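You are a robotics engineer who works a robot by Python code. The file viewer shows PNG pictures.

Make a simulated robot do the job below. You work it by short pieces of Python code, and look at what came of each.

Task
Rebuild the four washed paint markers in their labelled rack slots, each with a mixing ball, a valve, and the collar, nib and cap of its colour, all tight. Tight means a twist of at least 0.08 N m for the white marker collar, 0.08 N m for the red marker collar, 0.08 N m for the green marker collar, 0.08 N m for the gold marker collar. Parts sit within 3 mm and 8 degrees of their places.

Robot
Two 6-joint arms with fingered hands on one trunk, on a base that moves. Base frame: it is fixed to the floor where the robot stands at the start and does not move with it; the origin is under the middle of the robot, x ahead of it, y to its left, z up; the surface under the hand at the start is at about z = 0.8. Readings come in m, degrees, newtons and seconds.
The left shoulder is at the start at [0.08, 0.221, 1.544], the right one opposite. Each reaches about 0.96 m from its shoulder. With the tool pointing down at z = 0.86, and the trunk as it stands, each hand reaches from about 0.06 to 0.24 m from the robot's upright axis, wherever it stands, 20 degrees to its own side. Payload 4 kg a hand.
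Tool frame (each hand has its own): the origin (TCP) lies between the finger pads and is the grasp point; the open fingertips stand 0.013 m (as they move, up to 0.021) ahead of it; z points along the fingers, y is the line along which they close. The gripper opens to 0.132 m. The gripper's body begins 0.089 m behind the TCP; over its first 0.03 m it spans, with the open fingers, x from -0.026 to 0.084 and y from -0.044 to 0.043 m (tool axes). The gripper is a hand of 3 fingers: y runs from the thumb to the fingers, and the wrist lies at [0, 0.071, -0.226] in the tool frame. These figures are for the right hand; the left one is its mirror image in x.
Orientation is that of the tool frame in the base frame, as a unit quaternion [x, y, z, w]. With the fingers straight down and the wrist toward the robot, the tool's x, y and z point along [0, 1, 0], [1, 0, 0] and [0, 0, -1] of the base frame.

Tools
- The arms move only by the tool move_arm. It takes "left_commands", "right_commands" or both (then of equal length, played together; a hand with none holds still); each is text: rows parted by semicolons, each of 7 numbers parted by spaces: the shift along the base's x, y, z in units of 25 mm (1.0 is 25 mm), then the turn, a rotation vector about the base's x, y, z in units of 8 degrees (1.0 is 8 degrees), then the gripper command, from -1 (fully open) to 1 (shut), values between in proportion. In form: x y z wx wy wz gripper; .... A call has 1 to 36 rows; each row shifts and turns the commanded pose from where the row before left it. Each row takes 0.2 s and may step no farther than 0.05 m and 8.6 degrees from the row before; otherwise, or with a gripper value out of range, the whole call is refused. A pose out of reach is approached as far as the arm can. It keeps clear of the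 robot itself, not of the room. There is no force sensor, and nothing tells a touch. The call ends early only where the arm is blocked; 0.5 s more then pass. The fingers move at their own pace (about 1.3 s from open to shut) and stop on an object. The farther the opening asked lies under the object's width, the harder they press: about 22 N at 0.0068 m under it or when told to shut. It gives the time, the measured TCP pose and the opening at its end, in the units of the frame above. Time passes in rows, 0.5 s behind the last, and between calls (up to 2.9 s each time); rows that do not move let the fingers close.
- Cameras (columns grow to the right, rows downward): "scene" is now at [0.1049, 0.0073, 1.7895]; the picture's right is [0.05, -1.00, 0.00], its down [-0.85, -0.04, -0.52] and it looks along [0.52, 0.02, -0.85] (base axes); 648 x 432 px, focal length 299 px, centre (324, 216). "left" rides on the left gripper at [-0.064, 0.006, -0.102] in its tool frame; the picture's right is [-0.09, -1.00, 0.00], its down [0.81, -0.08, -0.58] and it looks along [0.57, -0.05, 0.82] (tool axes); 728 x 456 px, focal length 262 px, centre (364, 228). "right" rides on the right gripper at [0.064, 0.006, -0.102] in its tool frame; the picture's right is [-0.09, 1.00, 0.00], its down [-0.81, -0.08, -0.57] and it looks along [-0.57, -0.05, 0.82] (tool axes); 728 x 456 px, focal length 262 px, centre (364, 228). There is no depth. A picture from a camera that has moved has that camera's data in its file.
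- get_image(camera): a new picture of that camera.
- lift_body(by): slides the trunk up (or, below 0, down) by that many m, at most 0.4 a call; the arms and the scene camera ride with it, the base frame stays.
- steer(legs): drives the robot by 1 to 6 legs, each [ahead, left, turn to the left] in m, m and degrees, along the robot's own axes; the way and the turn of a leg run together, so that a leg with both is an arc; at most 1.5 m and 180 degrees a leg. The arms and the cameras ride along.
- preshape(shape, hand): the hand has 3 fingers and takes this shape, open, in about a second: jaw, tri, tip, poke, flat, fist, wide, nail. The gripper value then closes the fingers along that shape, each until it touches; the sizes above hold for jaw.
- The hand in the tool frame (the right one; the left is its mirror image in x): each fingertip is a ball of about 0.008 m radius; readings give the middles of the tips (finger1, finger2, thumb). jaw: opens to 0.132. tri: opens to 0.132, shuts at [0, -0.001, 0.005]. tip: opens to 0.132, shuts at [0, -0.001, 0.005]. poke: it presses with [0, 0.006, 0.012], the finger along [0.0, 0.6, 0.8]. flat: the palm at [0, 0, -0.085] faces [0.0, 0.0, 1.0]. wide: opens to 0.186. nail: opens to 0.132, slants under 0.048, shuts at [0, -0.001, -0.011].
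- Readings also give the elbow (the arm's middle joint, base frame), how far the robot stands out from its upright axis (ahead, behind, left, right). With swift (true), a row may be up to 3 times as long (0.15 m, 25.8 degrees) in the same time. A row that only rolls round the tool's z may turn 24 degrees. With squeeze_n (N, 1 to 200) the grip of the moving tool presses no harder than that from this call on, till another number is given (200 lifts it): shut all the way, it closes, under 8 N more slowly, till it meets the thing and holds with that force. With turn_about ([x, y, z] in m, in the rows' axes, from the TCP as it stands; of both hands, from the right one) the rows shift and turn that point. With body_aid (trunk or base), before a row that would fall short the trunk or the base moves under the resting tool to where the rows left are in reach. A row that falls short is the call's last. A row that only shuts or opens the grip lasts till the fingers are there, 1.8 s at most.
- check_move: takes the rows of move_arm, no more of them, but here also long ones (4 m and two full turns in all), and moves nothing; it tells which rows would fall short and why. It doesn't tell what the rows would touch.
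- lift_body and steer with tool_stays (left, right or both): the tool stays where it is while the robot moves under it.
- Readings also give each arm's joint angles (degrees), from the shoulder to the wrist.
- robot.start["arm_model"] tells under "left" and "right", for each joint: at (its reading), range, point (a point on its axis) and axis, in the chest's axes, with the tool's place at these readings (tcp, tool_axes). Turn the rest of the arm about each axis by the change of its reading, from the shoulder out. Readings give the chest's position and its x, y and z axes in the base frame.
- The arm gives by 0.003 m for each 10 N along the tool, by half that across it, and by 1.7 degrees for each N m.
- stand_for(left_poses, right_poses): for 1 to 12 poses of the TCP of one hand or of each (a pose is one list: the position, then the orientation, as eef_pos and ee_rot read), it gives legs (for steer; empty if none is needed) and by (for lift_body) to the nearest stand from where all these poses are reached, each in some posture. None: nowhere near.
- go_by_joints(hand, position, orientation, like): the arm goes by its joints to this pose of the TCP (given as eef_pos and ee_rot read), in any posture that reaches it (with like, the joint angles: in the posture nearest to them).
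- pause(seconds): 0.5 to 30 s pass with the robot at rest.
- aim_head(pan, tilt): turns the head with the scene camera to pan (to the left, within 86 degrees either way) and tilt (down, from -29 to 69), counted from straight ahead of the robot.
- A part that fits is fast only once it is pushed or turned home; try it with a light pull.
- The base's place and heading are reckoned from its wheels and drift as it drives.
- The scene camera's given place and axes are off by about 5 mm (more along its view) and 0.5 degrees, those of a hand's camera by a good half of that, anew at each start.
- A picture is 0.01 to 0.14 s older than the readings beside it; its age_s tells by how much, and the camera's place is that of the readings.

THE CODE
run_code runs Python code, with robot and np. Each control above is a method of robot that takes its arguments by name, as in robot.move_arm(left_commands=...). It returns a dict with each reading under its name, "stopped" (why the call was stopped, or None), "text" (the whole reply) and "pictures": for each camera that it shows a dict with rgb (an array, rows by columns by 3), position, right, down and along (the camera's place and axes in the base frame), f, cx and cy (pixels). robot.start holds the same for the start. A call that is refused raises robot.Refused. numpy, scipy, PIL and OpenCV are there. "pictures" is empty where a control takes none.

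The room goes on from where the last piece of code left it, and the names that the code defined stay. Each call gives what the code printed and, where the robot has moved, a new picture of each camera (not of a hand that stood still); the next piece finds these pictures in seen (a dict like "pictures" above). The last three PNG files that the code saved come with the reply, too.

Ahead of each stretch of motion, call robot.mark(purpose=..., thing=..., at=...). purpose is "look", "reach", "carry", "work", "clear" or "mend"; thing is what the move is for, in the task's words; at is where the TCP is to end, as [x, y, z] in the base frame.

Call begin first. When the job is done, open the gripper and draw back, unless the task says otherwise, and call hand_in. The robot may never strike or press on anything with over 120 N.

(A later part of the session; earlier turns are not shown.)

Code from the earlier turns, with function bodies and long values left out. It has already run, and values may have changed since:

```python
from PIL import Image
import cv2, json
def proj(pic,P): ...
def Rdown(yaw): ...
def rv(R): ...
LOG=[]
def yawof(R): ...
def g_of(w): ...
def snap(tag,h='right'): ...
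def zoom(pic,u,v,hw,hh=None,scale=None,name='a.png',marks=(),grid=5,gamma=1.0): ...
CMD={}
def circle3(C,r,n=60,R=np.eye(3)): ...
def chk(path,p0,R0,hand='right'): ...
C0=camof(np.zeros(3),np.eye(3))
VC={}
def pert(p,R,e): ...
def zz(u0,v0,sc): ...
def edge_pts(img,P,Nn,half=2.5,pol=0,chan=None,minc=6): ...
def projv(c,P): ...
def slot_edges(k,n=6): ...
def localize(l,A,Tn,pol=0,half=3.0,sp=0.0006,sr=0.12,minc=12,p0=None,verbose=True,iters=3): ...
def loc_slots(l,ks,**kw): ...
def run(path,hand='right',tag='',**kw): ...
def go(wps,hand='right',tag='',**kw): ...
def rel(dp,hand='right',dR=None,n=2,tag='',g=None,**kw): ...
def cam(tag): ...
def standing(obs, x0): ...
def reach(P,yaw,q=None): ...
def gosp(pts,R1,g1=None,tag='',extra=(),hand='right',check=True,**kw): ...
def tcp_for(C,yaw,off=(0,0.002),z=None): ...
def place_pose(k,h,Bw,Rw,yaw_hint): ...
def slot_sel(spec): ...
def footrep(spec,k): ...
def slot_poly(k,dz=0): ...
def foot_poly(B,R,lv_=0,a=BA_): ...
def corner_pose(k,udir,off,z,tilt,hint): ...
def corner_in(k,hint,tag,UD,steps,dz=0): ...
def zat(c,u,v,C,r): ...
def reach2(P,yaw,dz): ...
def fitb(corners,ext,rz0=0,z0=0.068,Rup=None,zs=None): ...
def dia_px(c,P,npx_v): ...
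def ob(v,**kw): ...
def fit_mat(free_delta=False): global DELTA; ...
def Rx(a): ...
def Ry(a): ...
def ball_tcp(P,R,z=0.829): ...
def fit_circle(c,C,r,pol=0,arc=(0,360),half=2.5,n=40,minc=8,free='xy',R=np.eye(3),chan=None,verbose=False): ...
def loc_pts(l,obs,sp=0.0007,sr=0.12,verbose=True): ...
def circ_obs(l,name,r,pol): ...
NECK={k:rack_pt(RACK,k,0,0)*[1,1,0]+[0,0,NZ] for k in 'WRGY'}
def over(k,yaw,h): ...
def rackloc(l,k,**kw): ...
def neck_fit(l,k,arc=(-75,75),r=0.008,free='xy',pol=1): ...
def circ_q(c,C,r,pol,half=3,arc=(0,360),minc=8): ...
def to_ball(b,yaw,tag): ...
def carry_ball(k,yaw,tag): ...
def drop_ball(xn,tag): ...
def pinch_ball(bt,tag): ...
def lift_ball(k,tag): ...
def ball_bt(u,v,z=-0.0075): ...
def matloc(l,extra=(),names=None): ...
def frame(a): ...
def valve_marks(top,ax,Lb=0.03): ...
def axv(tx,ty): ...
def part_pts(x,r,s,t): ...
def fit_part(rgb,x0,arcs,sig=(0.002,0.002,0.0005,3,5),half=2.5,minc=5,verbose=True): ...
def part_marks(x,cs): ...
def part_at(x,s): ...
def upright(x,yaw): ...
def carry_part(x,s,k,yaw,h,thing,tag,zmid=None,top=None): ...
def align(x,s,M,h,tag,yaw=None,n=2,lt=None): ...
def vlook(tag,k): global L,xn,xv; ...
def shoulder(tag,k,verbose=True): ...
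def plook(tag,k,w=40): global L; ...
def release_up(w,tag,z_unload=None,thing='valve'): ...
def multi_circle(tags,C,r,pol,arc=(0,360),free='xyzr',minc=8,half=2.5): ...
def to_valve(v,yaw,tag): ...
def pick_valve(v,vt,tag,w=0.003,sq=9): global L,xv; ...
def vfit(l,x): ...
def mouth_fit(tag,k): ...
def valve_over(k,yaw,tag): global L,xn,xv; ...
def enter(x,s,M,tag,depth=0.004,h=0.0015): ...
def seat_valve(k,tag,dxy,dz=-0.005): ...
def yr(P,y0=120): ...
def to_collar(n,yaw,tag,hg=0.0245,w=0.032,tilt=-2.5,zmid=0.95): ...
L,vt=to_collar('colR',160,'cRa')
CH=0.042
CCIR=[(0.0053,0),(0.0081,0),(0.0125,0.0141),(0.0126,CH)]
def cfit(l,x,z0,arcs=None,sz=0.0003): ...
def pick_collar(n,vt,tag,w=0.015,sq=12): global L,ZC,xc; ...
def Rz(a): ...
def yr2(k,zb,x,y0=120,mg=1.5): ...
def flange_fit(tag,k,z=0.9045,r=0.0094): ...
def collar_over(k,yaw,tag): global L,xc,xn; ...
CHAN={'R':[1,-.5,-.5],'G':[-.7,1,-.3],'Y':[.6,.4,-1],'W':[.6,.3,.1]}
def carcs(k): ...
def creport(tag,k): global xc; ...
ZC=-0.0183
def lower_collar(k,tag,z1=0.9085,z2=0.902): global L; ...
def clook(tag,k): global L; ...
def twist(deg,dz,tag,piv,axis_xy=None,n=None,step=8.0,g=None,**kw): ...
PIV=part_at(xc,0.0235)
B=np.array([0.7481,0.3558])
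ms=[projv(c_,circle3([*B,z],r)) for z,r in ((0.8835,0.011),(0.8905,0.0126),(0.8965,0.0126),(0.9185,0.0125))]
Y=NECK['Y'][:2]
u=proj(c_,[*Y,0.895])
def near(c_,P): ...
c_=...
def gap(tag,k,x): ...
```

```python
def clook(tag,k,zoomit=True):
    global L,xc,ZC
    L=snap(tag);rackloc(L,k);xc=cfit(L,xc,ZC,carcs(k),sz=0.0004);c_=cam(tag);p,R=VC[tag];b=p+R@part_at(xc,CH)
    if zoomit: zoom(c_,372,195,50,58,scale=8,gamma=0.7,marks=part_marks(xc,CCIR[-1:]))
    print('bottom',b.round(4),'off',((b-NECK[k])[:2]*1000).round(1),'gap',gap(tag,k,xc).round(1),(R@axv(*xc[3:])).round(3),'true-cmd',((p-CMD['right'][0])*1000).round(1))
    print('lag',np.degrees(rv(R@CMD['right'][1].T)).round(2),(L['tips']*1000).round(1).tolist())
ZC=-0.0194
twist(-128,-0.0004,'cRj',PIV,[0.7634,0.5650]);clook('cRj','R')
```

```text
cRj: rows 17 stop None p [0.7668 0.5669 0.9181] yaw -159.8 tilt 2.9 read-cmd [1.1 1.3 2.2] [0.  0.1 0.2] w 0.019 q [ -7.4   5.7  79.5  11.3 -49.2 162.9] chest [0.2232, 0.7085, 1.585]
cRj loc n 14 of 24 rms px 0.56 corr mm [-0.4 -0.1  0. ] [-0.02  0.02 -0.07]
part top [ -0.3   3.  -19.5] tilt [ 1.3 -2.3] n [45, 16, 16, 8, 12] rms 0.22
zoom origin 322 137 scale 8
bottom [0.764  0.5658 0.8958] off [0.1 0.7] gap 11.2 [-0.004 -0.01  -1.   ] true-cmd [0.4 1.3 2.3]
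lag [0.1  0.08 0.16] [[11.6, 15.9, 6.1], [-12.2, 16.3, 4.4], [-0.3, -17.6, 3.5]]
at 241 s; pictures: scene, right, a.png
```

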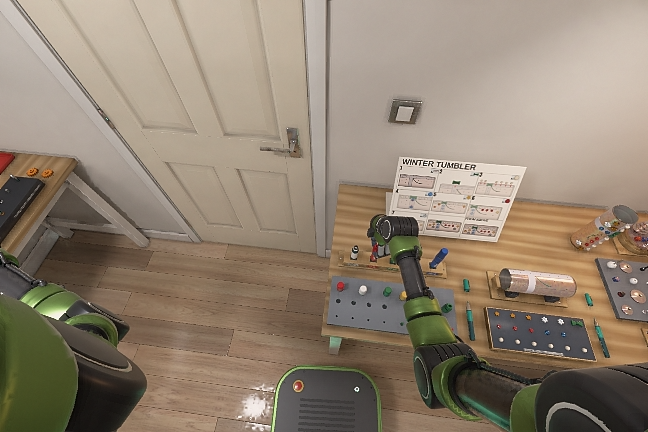

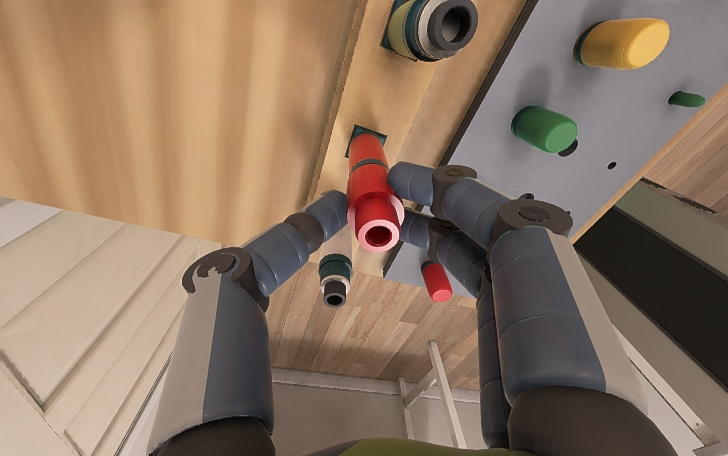

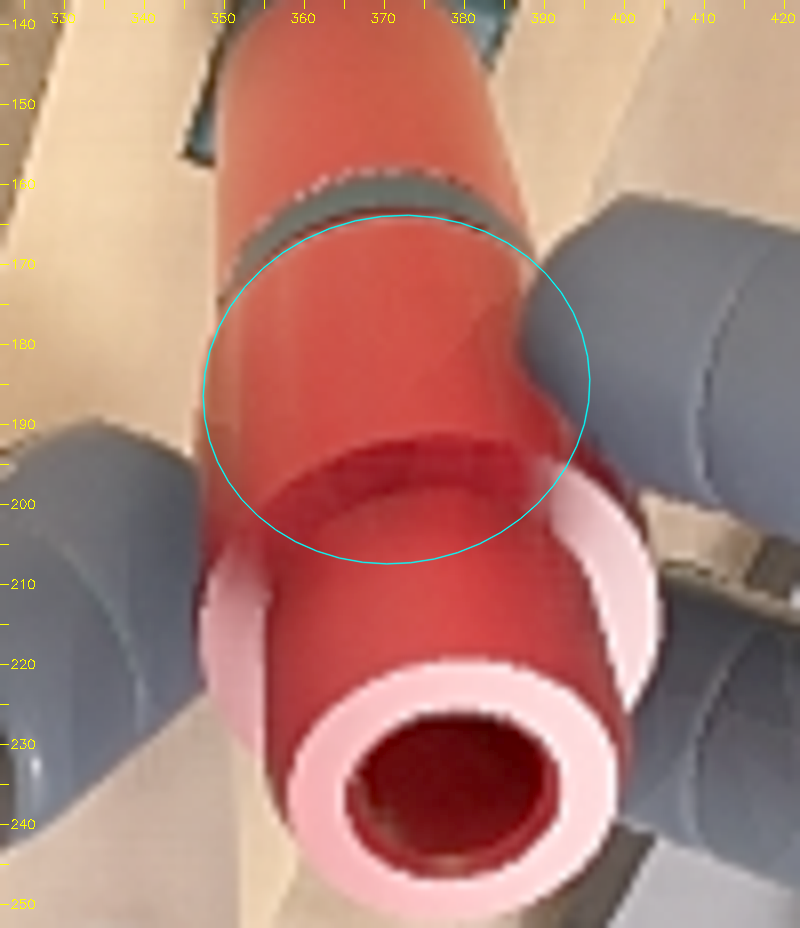

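```python
def rewind(k,yaw1,z,tag,w=0.040,step=17.0,axis=None,yc=0.0018,wg=0.013,sq=16):
    p0,R0=CMD['right'];y0=yawof(R0);A=np.array(NECK[k][:2] if axis is None else axis)
    if y0>yaw1: y0-=360
    P=np.array([A[0],A[1],z])
    path=[(p0+[0,0,z-p0[2]],R0,g_of(w))]
    path+=[(P,Rdown(y0),g_of(w))]
    d=yaw1-y0;n=int(np.ceil(d/step))+1;ww=np.ones(n);ww[0]=ww[-1]=0.5;ts=np.cumsum(ww)/ww.sum()
    path+=[(P,Rdown(y0+d*t),g_of(w)) for t in ts]
    R1=Rdown(yaw1);P1=P-R1@np.array([0,yc,0])
    path+=[(P1,R1,g_of(0.031))]
    if not chk(path,p0,R0): raise RuntimeError('unreachable')
    robot.mark(purpose='work',thing={'R':'red','G':'green','W':'white','Y':'gold'}[k]+' marker collar',at=P1.round(3).tolist())
    return run(path,'right',tag)
rewind('R',179,0.9160,'cRk',axis=[0.7635,0.5647])
L=snap('cRk');p,R=rackloc(L,'R');x0=np.array([0,0.002,p[2]-0.0422-0.8958,0,0]);xc=cfit(L,x0,x0[2],carcs('R'),sz=0.0007)
b=p+R@part_at(xc,CH);print(b.round(4),gap('cRk','R',xc),(R@axv(*xc[3:])).round(3),((p-CMD['right'][0])*1000).round(1),np.degrees(rv(R@CMD['right'][1].T)).round(2))
zoom(cam('cRk'),372,195,50,58,scale=8,gamma=0.7,marks=part_marks(xc,CCIR[-1:]))
```

```text
cRk: rows 24 stop None p [0.7676 0.5639 0.9175] yaw 178.9 tilt 0.0 read-cmd [ 2.3 -0.8  1.5] [ 0.   0.  -0.1] w 0.0336 q [ -11.1    3.9   81.   -10.7  -45.9 -163.1] chest [0.2233, 0.7086, 1.585]
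cRk loc n 17 of 24 rms px 0.92 corr mm [-1. -0.  0.] [-0.    0.03 -0.02]
part top [ -1.1   2.3 -20.3] tilt [0.4 0.2] n [45, 16, 16, 8, 12] rms 0.2
[0.7641 0.5652 0.8963] 11.000558971354435 [-0.002 -0.007 -1.   ] [ 1.3 -0.3  2. ] [ 0.03 -0.08 -0.09]
zoom origin 322 137 scale 8
at 247 s; pictures: scene, right, a.png
```

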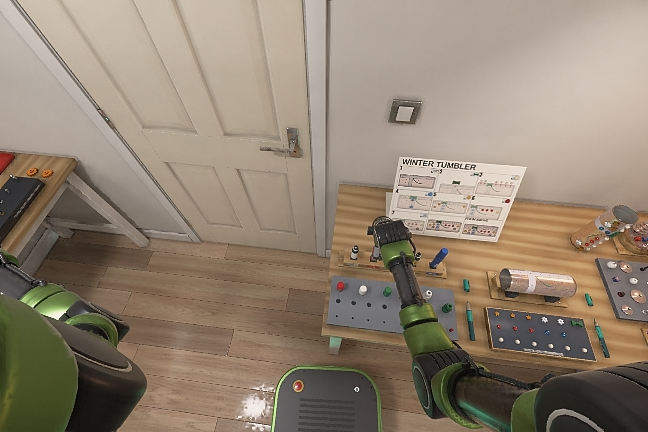

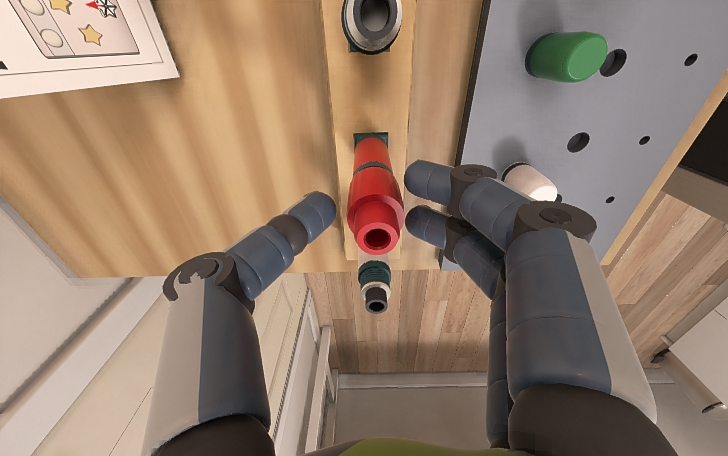

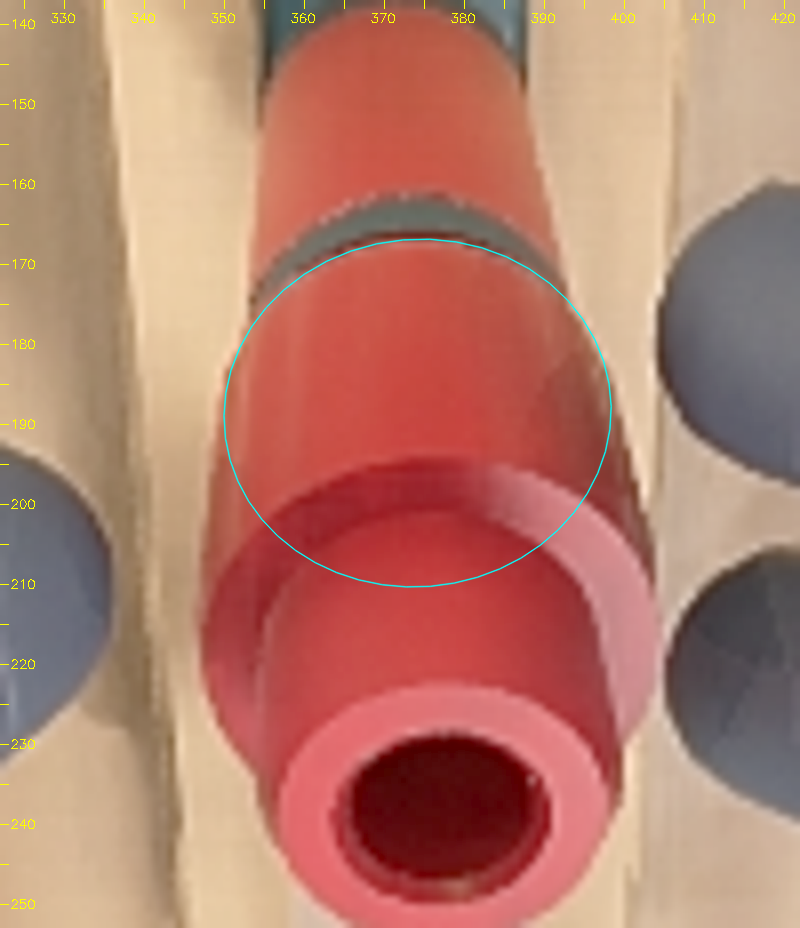

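```python
ZC=xc[2]
p,R=CMD['right'];d=R@np.array([-0.0006,0.0003,0])
go([dict(p=p+d,g=g_of(0.013),n=1,gnow=True),dict(n=1)],tag='cRl',squeeze_n=16);clook('cRl','R',False);ZC=xc[2]
PIV=part_at(xc,0.025);print(PIV)
twist(-96,-0.0022,'cRm',PIV,[0.7633,0.5647]);clook('cRm','R')
```

```text
cRl: rows 2 stop None p [0.7665 0.5651 0.918 ] yaw 178.9 tilt 0.1 read-cmd [ 1.5 -0.2  2. ] [-0.1  0.1 -0.1] w 0.0227 q [ -11.2    4.    81.   -10.9  -46.1 -162.9] chest [0.2232, 0.7085, 1.585]
cRl loc n 16 of 24 rms px 0.74 corr mm [-0.5 -0.   0. ] [-0.    0.02 -0.01]
part top [ -1.8   3.3 -20.9] tilt [ 1.2 -0.7] n [45, 16, 14, 8, 12] rms 0.24
bottom [0.7633 0.5665 0.8968] off [-0.5  1.4] gap 10.9 [ 0.01  -0.021 -1.   ] true-cmd [1.2 0.2 1.9]
lag [-0.04  0.06 -0.14] [[12.3, 16.2, 4.5], [-12.4, 18.2, 4.1], [-0.1, -16.6, 1.0]]
[-0.00125152  0.00305561  0.00413862]
cRm: rows 13 stop None p [0.762  0.5616 0.9159] yaw 82.7 tilt 0.3 read-cmd [ 0.3 -0.2  2.1] [ 0.2 -0.1 -0.3] w 0.0216 q [-16.9  19.4  60.  -36.  -96.6 -64.4] chest [0.2233, 0.7091, 1.585]
cRm loc n 20 of 24 rms px 0.45 corr mm [0.9 0.5 0.1] [ 0.01 -0.03  0.05]
part top [ -1.6   3.4 -21.1] tilt [ 0.7 -0.2] n [44, 16, 16, 8, 12] rms 0.28
zoom origin 322 137 scale 8
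bottom [0.7646 0.5656 0.8953] off [0.7 0.5] gap 10.5 [-0.01   0.001 -1.   ] true-cmd [1.3 0.6 2.3]
lag [ 0.19 -0.16 -0.32] [[11.6, 16.4, 5.3], [-12.4, 18.2, 4.1], [0.0, -15.1, 2.4]]
at 252 s; pictures: scene, right, a.png
```

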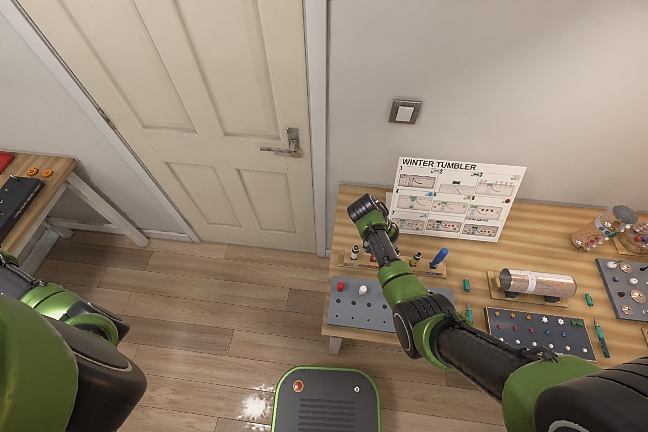

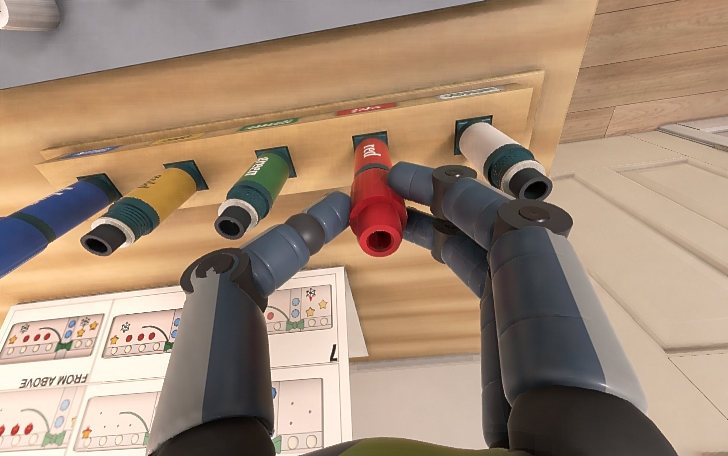

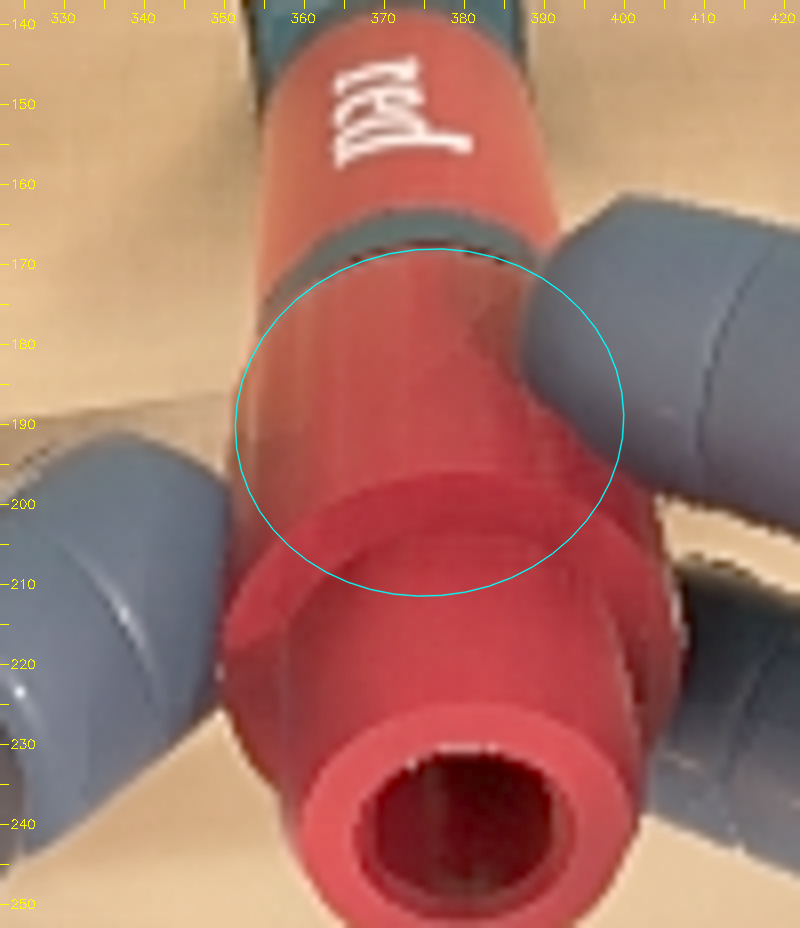

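```python
twist(-120,-0.001,'cRn',PIV,[0.7631,0.5647]);clook('cRn','R')
```

```text
cRn: rows 16 stop None p [0.7629 0.5685 0.9163] yaw -37.0 tilt 0.3 read-cmd [1.5 1.  3.5] [-0.3  0.1 -0. ] w 0.0208 q [  -4.3   25.3   50.8   26.  -106.6   42. ] chest [0.2231, 0.7097, 1.5852]
cRn loc n 10 of 24 rms px 1.22 corr mm [ 0.3 -0.9  0.3] [-0.06 -0.02 -0.02]
part top [ -1.6   3.3 -21.3] tilt [ 0.6 -0. ] n [45, 16, 15, 7, 12] rms 0.43
zoom origin 322 137 scale 8
bottom [0.7638 0.5645 0.8955] off [-0.1 -0.6] gap 10.2 [ 0.002  0.001 -1.   ] true-cmd [0.5 0.  3.4]
lag [-0.41  0.23 -0.04] [[11.6, 16.4, 5.3], [-12.4, 18.2, 4.1], [0.0, -15.1, 2.4]]
at 256 s; pictures: scene, right, a.png
```

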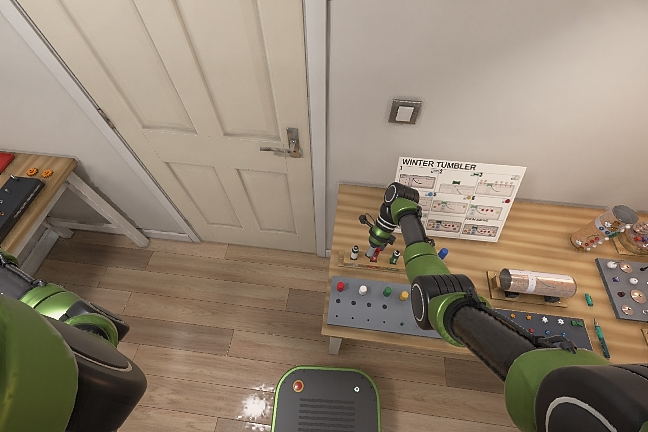

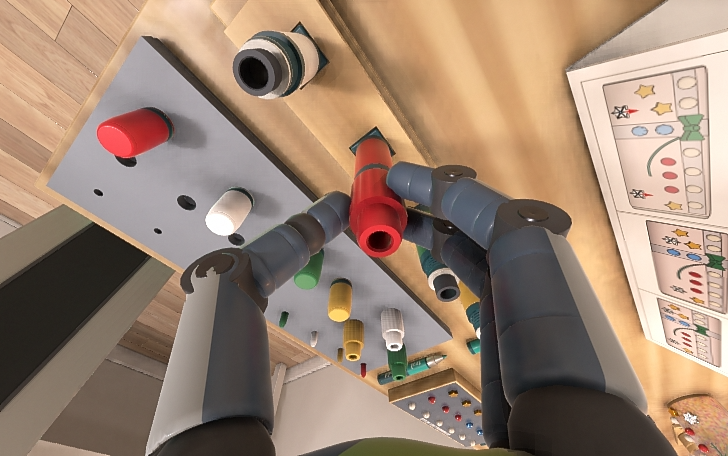

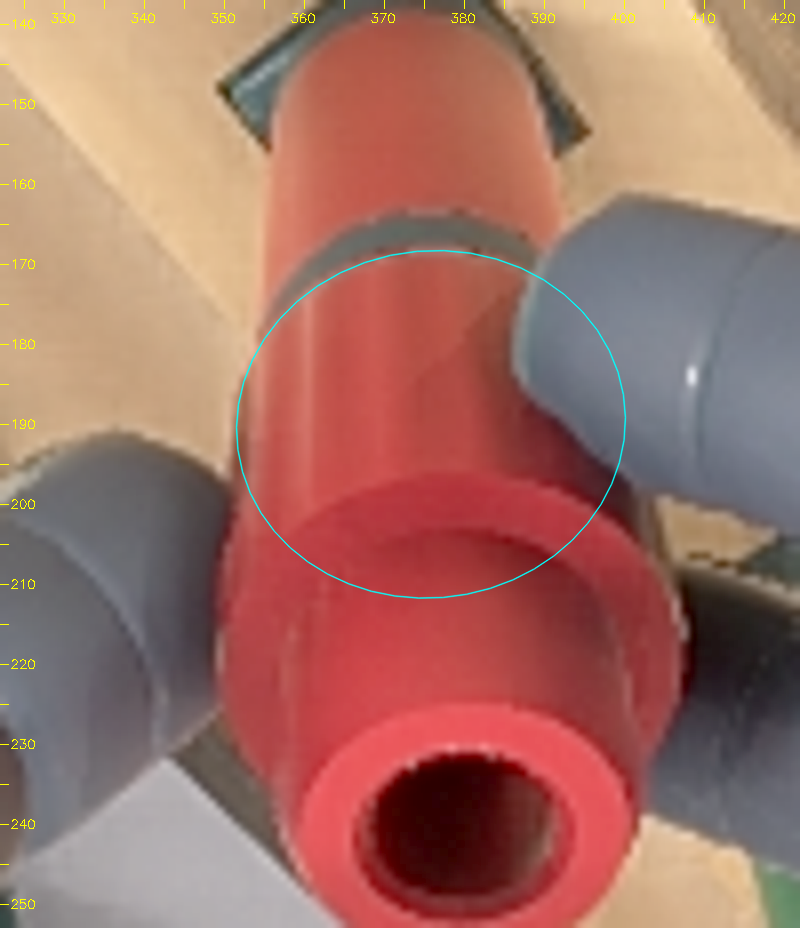

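```python
twist(-123,-0.0004,'cRo',PIV,[0.7633,0.5647]);clook('cRo','R')
```

```text
cRo: rows 17 stop None p [0.766  0.5644 0.9141] yaw -160.0 tilt 0.6 read-cmd [-0.6 -0.2  1.7] [-0.   0.6 -0. ] w 0.0212 q [ -7.6   4.4  79.9  10.9 -45.9 163. ] chest [0.2216, 0.7093, 1.5837]
cRo loc n 13 of 24 rms px 0.77 corr mm [0.4 0.3 0.1] [ 0.01 -0.02 -0.  ]
part top [ -1.5   3.7 -21.6] tilt [ 0.6 -0.7] n [45, 16, 16, 8, 12] rms 0.2
zoom origin 322 137 scale 8
bottom [0.7631 0.5656 0.8939] off [-0.7  0.5] gap 9.4 [ 0.006 -0.007 -1.   ] true-cmd [0.1 1.1 1.9]
lag [-0.06  0.49 -0.15] [[11.6, 16.4, 5.3], [-11.7, 16.1, 4.0], [0.0, -15.1, 2.4]]
at 259 s; pictures: scene, right, a.png
```

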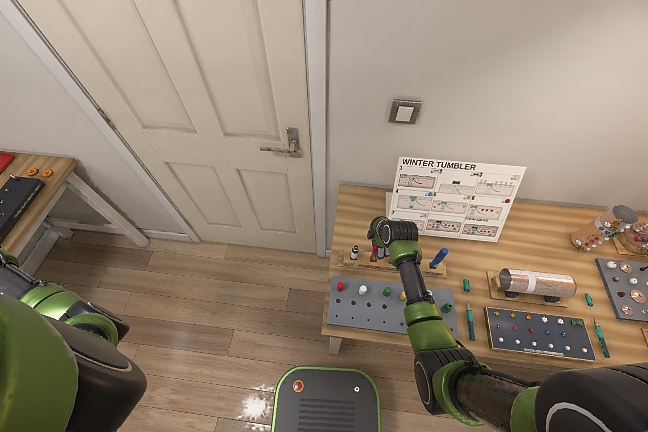

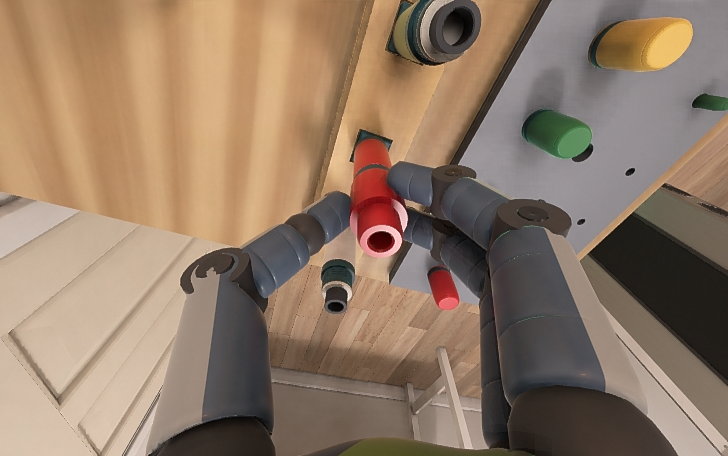

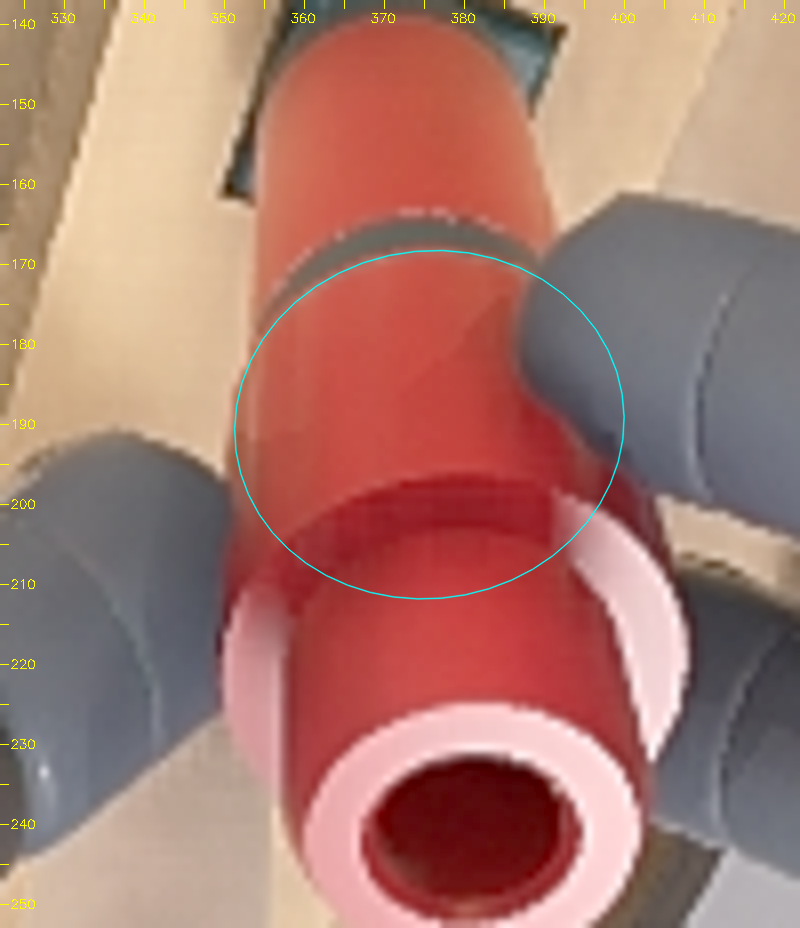

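```python
def regrip(k,tag,zb,wg=0.013,sq=16,yc=0.0026):
    global L,xc,ZC,PIV
    L=snap(tag+'o');p,R=rackloc(L,k);x0=np.array([0,0.002,p[2]-0.042-zb,0,0]);xc=cfit(L,x0,x0[2],carcs(k),sz=0.0007);ZC=xc[2]
    b=p+R@part_at(xc,CH);print('free',b.round(4),'gap',gap(tag+'o',k,xc).round(1))
    m=part_at(xc,0.0045-ZC);pc,Rc=CMD['right'];d=Rc@np.array([m[0],m[1]-yc,0]);d[2]=0;print('adj',(d*1000).round(1))
    if np.linalg.norm(d)>0.004: raise RuntimeError('off')
    go([dict(p=pc+d,g=g_of(wg),n=1,gnow=True),dict(n=1)],tag=tag,squeeze_n=sq);clook(tag,k,False);ZC=xc[2];PIV=part_at(xc,0.0045-ZC)
rewind('R',179,0.9135,'cRp',axis=[0.7630,0.5650])
regrip('R','cRq',0.894)
twist(-96,-0.0016,'cRr',PIV,[0.7630,0.5646]);clook('cRr','R')
```

```text
cRp: rows 24 stop None p [0.7649 0.5648 0.9156] yaw 178.9 tilt 0.2 read-cmd [ 0.1 -0.2  2.1] [ 0.   0.2 -0.1] w 0.0308 q [ -11.3    4.    80.6  -11.1  -45.8 -162.7] chest [0.2235, 0.7093, 1.5842]
cRqo loc n 17 of 24 rms px 0.81 corr mm [ 0.4 -0.5 -0.1] [-0.02 -0.02  0.04]
part top [ -0.5   1.1 -20.5] tilt [ 0.1 -0. ] n [45, 16, 16, 8, 12] rms 0.25
free [0.7648 0.5656 0.8942] gap 9.6
adj [1.6 0.4 0. ]
cRq: rows 2 stop None p [0.7662 0.5643 0.9153] yaw 178.9 tilt 0.2 read-cmd [-0.2 -1.   1.8] [ 0.   0.2 -0.1] w 0.0193 q [ -11.2    4.1   80.3  -11.1  -45.8 -162.7] chest [0.2233, 0.7092, 1.5842]
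cRq loc n 16 of 24 rms px 0.69 corr mm [-0.2  0.3  0.1] [ 0.01  0.01 -0.02]
part top [ -0.6   1.8 -20.8] tilt [ 0.2 -0.1] n [45, 16, 16, 8, 12] rms 0.21
bottom [0.7646 0.5657 0.8938] off [0.7 0.7] gap 9.6 [-0.001 -0.004 -1.   ] true-cmd [-0.  -0.1  1.5]
lag [-0.02  0.14 -0.16] [[12.0, 16.5, 5.2], [-12.2, 18.2, 4.5], [0.2, -17.7, 3.6]]
cRr: rows 13 stop None p [0.762  0.5629 0.9145] yaw 83.0 tilt 0.1 read-cmd [-0.3 -0.1  2.6] [-0.  -0.1  0. ] w 0.0194 q [-17.2  19.7  59.2 -36.2 -96.2 -64.2] chest [0.2237, 0.7096, 1.5841]
cRr loc n 19 of 24 rms px 0.54 corr mm [-0.2  0.  -0. ] [-0.    0.01  0.01]
part top [ -1.1   1.9 -21.4] tilt [0.4 0.2] n [42, 15, 16, 7, 12] rms 0.32
zoom origin 322 137 scale 8
bottom [0.7644 0.565  0.8935] off [ 0.5 -0. ] gap 9.1 [-0.005  0.001 -1.   ] true-cmd [1.1 0.2 2.2]
lag [-0.14 -0.16  0.02] [[12.2, 15.7, 5.0], [-12.1, 17.1, 5.3], [0.1, -17.2, 3.4]]
at 269 s; pictures: scene, right, a.png
```

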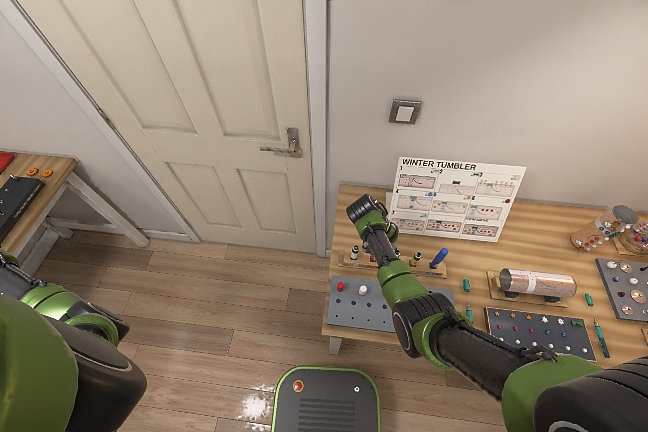

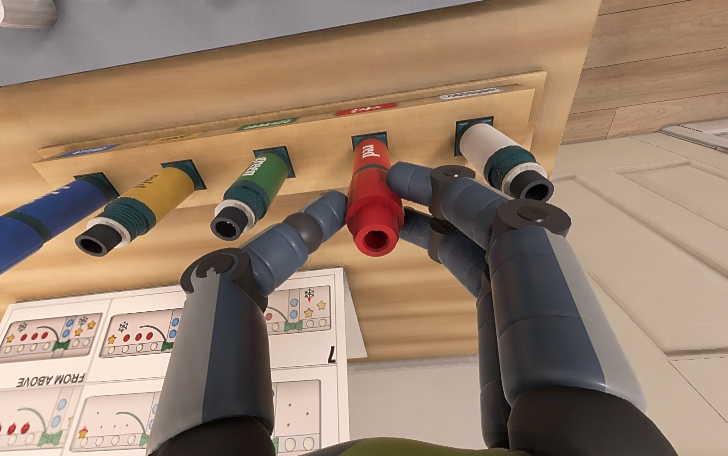

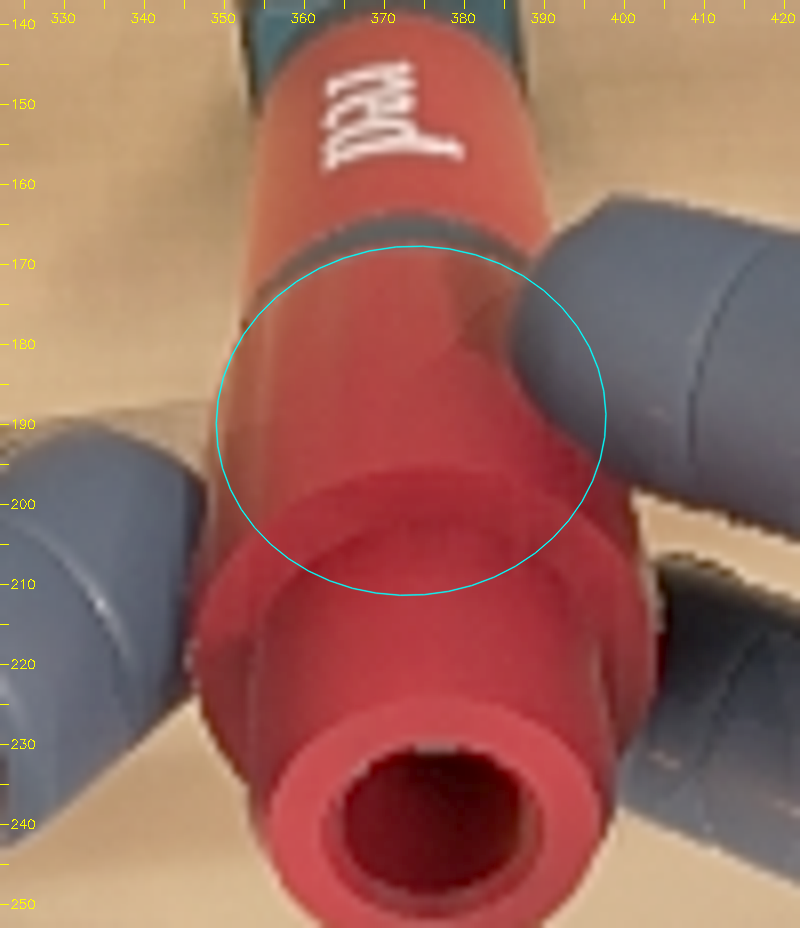

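```python
twist(-120,-0.0006,'cRs',PIV,[0.7630,0.5646]);clook('cRs','R')
```

```text
cRs: rows 16 stop None p [0.762  0.5655 0.913 ] yaw -37.0 tilt 0.4 read-cmd [ 0.1 -0.6  1.7] [-0.4  0.2 -0. ] w 0.0189 q [  -4.    25.7   49.9   25.9 -106.3   41.6] chest [0.2237, 0.7099, 1.5837]
cRs loc n 8 of 24 rms px 1.16 corr mm [ 0.3 -0.1  0.2] [-0.03 -0.01 -0.  ]
part top [ -1.4   2.4 -21.7] tilt [ 1.3 -0.6] n [42, 16, 15, 8, 12] rms 0.39
zoom origin 322 137 scale 8
bottom [0.7638 0.5632 0.8928] off [-0.  -1.8] gap 8.4 [ 0.001  0.016 -1.   ] true-cmd [ 0.7 -1.1  1.8]
lag [-0.44  0.22 -0.12] [[12.2, 15.7, 5.0], [-12.1, 17.1, 5.3], [0.1, -17.2, 3.4]]
at 273 s; pictures: scene, right, a.png
```

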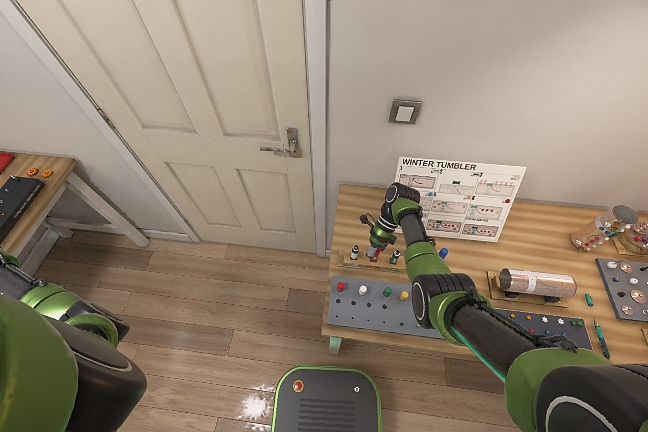

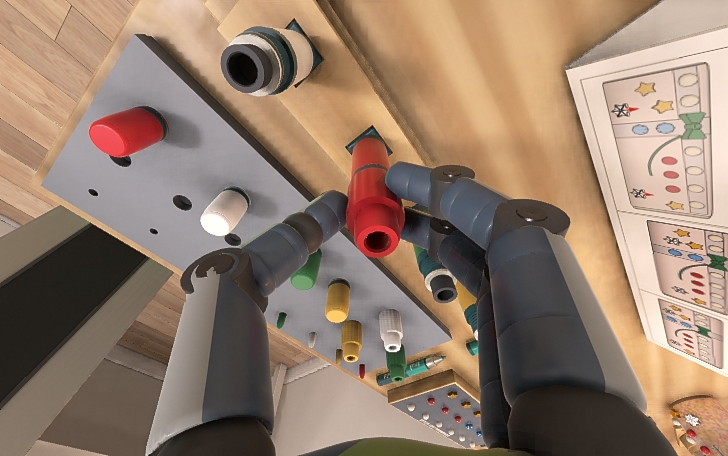

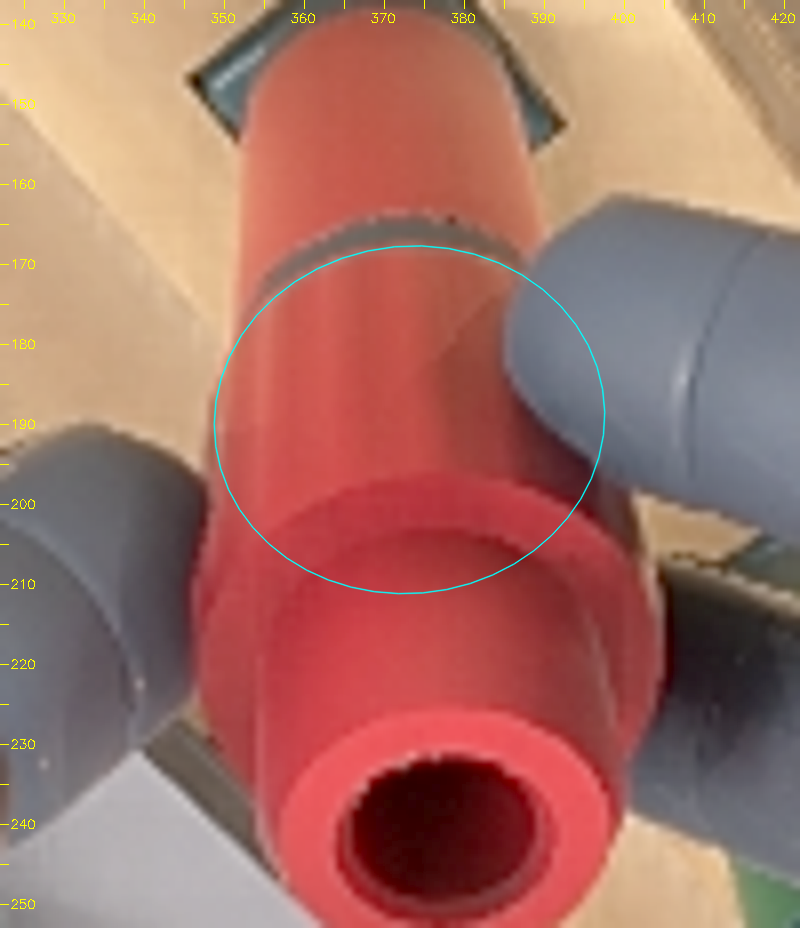

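```python
twist(-123,-0.0004,'cRt',PIV,[0.7633,0.5648]);clook('cRt','R')
```

```text
cRt: rows 17 stop None p [0.7668 0.5652 0.9136] yaw -160.2 tilt 0.1 read-cmd [1.7 0.3 2.7] [-0.1  0.1 -0.2] w 0.0191 q [ -7.5   4.1  80.   11.2 -45.3 162.6] chest [0.2233, 0.7117, 1.5846]
cRt loc n 14 of 24 rms px 0.74 corr mm [-0.6 -0.2 -0.6] [0.   0.02 0.  ]
part top [ -1.1   2.2 -21.5] tilt [ 0.  -0.3] n [45, 16, 16, 8, 12] rms 0.23
zoom origin 322 137 scale 8
bottom [0.7637 0.5656 0.8921] off [-0.1  0.6] gap 8.4 [ 0.003  0.001 -1.   ] true-cmd [0.9 0.4 1.7]
lag [ 0.02  0.08 -0.23] [[11.5, 15.5, 5.2], [-12.1, 17.1, 5.3], [0.1, -17.2, 3.4]]
at 277 s; pictures: scene, right, a.png
```

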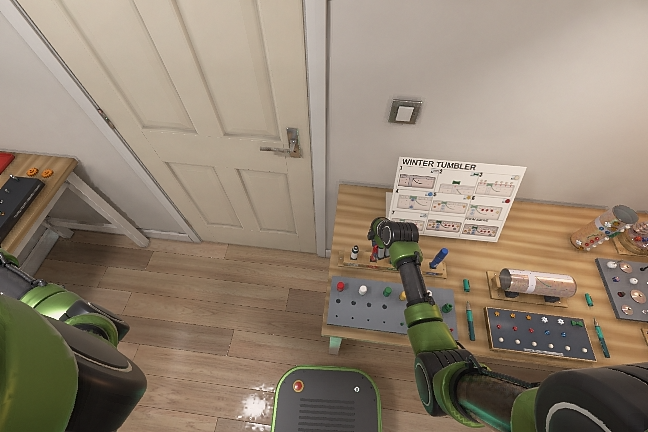

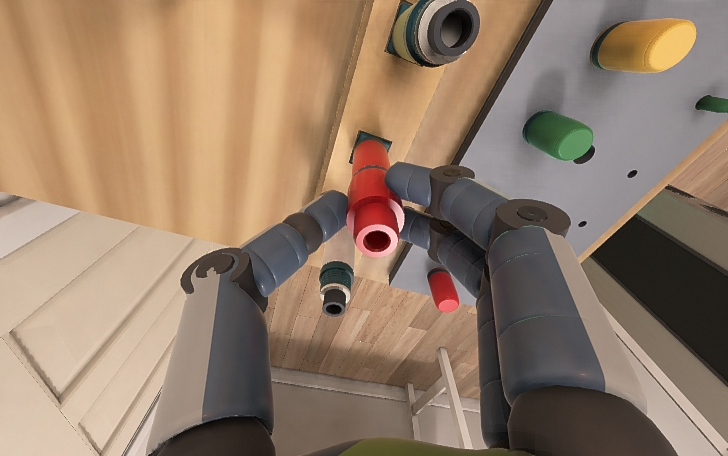

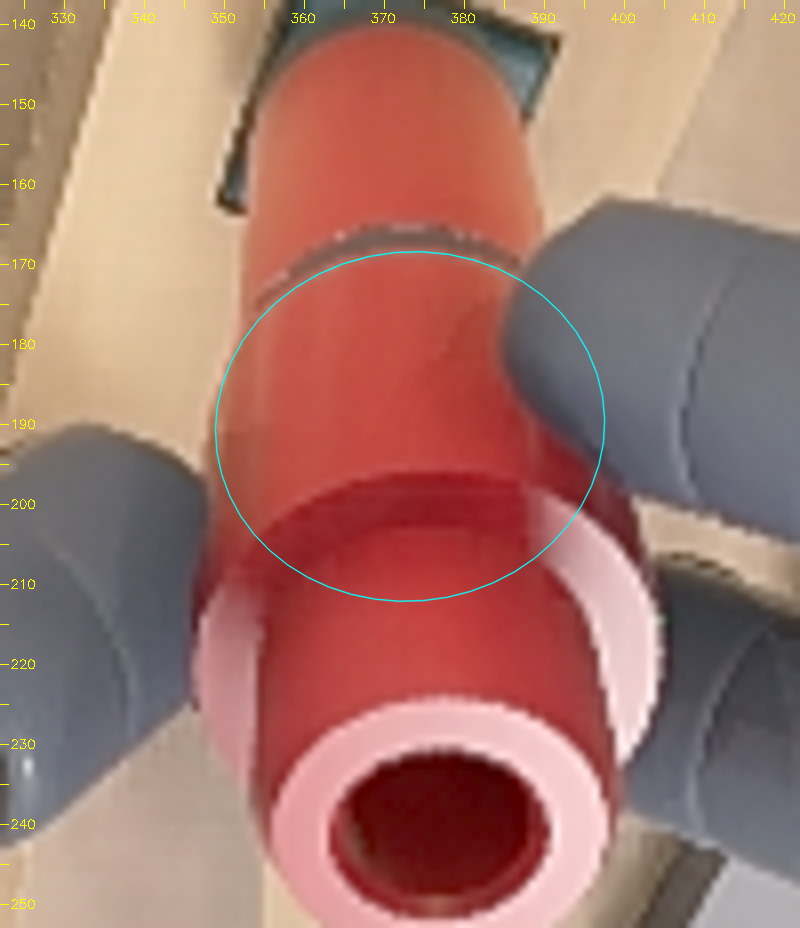

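```python
def band(l,k,x,show_=False):
    t=np.radians(np.linspace(-35,25,13));P,D,F=part_pts(x,0.0126,CH,t);U=projv(C0,P)
    N=projv(C0,P+F[:,2]*0.001)-U;sc=np.linalg.norm(N,axis=1);N/=sc[:,None]
    s=np.arange(-4,14,0.25);X=(U[:,0,None]+N[:,0,None]*s-0.5).astype(np.float32);Y=(U[:,1,None]+N[:,1,None]*s-0.5).astype(np.float32)
    pr=cv2.remap(l['pic']['rgb'].astype(np.float32),X,Y,cv2.INTER_LINEAR).mean(0)@np.array(CHAN[k])
    lo=pr.min();i=pr.argmin();h1=(pr[:6].mean()+lo)/2;j=i
    while j>0 and pr[j]<h1: j-=1
    a=s[j]+0.25*(pr[j]-h1)/(pr[j]-pr[j+1]);h2=(pr[min(i+20,len(s)-8):][:8].mean()+lo)/2;j=i
    while j<len(s)-1 and pr[j]<h2: j+=1
    b=s[j]-0.25*(pr[j]-h2)/(pr[j]-pr[j-1]);return round(b-a,2),round(sc.mean(),2)
ims=[]
for t,ang in (('cRg',0),('cRh',88),('cRi',208),('cRj',336),('cRk',336),('cRm',432),('cRn',552),('cRo',675),('cRq',675),('cRr',771),('cRs',891),('cRt',1014)):
    l=[l for l in LOG if l['tag']==t][-1];z0=-0.0194 if ang<=336 and t!='cRk' else -0.021
    x=xc.copy();x[2]=z0;x[:2]=[-0.001,0.003]
    x=fit_part(l['pic']['rgb'],x,carcs('R'),sig=(0.002,0.002,0.0003,3,3),half=3,verbose=False);print(t,ang,band(l,'R',x))
    if t in('cRo','cRs','cRt'): ims.append(zoom(l['pic'],372,155,28,28,scale=9,name=None,gamma=0.8))
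Image.fromarray(np.hstack(ims)).save('a.png')
```

```text
cRg 0 (np.float64(6.36), np.float64(0.81))
cRh 88 (np.float64(6.12), np.float64(0.83))
cRi 208 (np.float64(5.54), np.float64(0.81))
cRj 336 (np.float64(5.29), np.float64(0.81))
cRk 336 (np.float64(5.16), np.float64(0.8))
cRm 432 (np.float64(5.03), np.float64(0.82))
cRn 552 (np.float64(4.75), np.float64(0.82))
cRo 675 (np.float64(4.37), np.float64(0.82))
zoom origin 344 127 scale 9
cRq 675 (np.float64(4.21), np.float64(0.8))
cRr 771 (np.float64(4.07), np.float64(0.81))
cRs 891 (np.float64(3.9), np.float64(0.84))
zoom origin 344 127 scale 9
cRt 1014 (np.float64(3.59), np.float64(0.8))
zoom origin 344 127 scale 9
at 277 s; pictures: a.png
```

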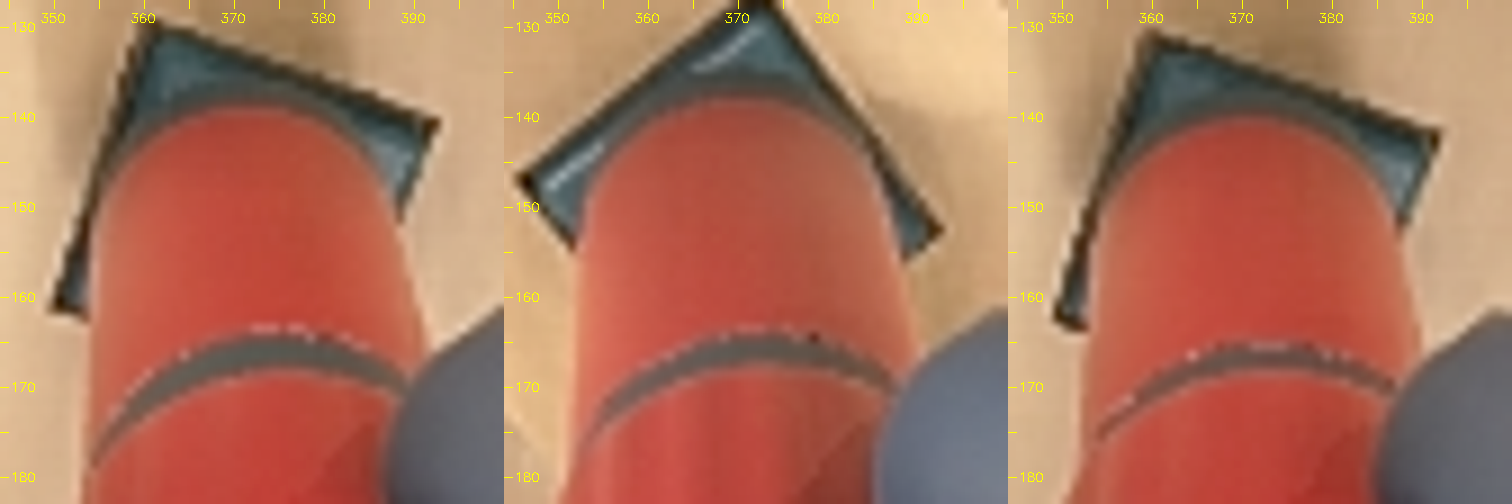

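```python
rewind('R',179,0.9115,'cRu',axis=[0.7635,0.5648])
regrip('R','cRv',0.8925);print(band(L,'R',xc))
twist(-96,-0.001,'cRw',PIV,[0.7630,0.5646]);clook('cRw','R');print(band(L,'R',xc))
```

```text
cRu: rows 24 stop None p [0.7652 0.5653 0.9146] yaw 178.7 tilt 0.1 read-cmd [-0.1  0.5  3.1] [-0.1 -0.1 -0.3] w 0.031 q [ -11.4    3.9   80.3  -11.5  -45.3 -162.1] chest [0.2231, 0.7119, 1.5846]
cRvo loc n 14 of 24 rms px 0.59 corr mm [-0.1 -0.3 -0.1] [-0.02  0.01 -0.02]
part top [ -0.1   1.3 -20.3] tilt [0.  0.1] n [43, 16, 16, 8, 12] rms 0.25
free [0.7641 0.5655 0.8924] gap 8.5
adj [1.2 0.1 0. ]
cRv: rows 2 stop None p [0.765  0.5654 0.9135] yaw 178.7 tilt 0.1 read-cmd [-1.5  0.6  2. ] [-0.1 -0.1 -0.3] w 0.0204 q [ -11.3    4.    80.2  -11.5  -45.3 -162.1] chest [0.2231, 0.7117, 1.5846]
cRv loc n 16 of 24 rms px 0.93 corr mm [ 0.  -0.3 -0.1] [-0.02 -0.   -0.05]
part top [  0.2   2.2 -20.5] tilt [-0.3 -0.1] n [45, 16, 16, 8, 12] rms 0.22
bottom [0.7639 0.5654 0.892 ] off [0.  0.3] gap 8.8 [ 0.004  0.004 -1.   ] true-cmd [-0.6  0.5  2. ]
lag [-0.08 -0.11 -0.32] [[11.8, 16.9, 4.6], [-11.6, 16.9, 5.1], [0.6, -16.7, 3.1]]
(np.float64(3.5), np.float64(0.77))
cRw: rows 13 stop None p [0.7631 0.5628 0.9124] yaw 83.2 tilt 0.2 read-cmd [0.3 0.3 1.9] [-0.1 -0.1  0.2] w 0.0197 q [-17.2  19.7  59.1 -36.3 -96.  -64.2] chest [0.2236, 0.7122, 1.5845]
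cRw loc n 19 of 24 rms px 0.42 corr mm [0.1 0.5 0.1] [ 0.01 -0.    0.02]
part top [ -7.9   1.9 -12.6] tilt [ 4.3 -0.5] n [33, 16, 11, 7, 12] rms 0.71
zoom origin 322 137 scale 8
Traceback (most recent call last):
  File "code176", line 3, in <module>
    twist(-96,-0.001,'cRw',PIV,[0.7630,0.5646]);clook('cRw','R');print(band(L,'R',xc))
                                                ~~~~~^^^^^^^^^^^
  File "code167", line 5, in clook
    print('bottom',b.round(4),'off',((b-NECK[k])[:2]*1000).round(1),'gap',gap(tag,k,xc).round(1),(R@axv(*xc[3:])).round(3),'true-cmd',((p-CMD['right'][0])*1000).round(1))
                                                                          ~~~^^^^^^^^^^
  File "code166", line 11, in gap
    return (b[2]-x1[2])*1000
                 ~~^^^
TypeError: 'NoneType' object is not subscriptable
at 287 s; pictures: scene, right, a.png
```

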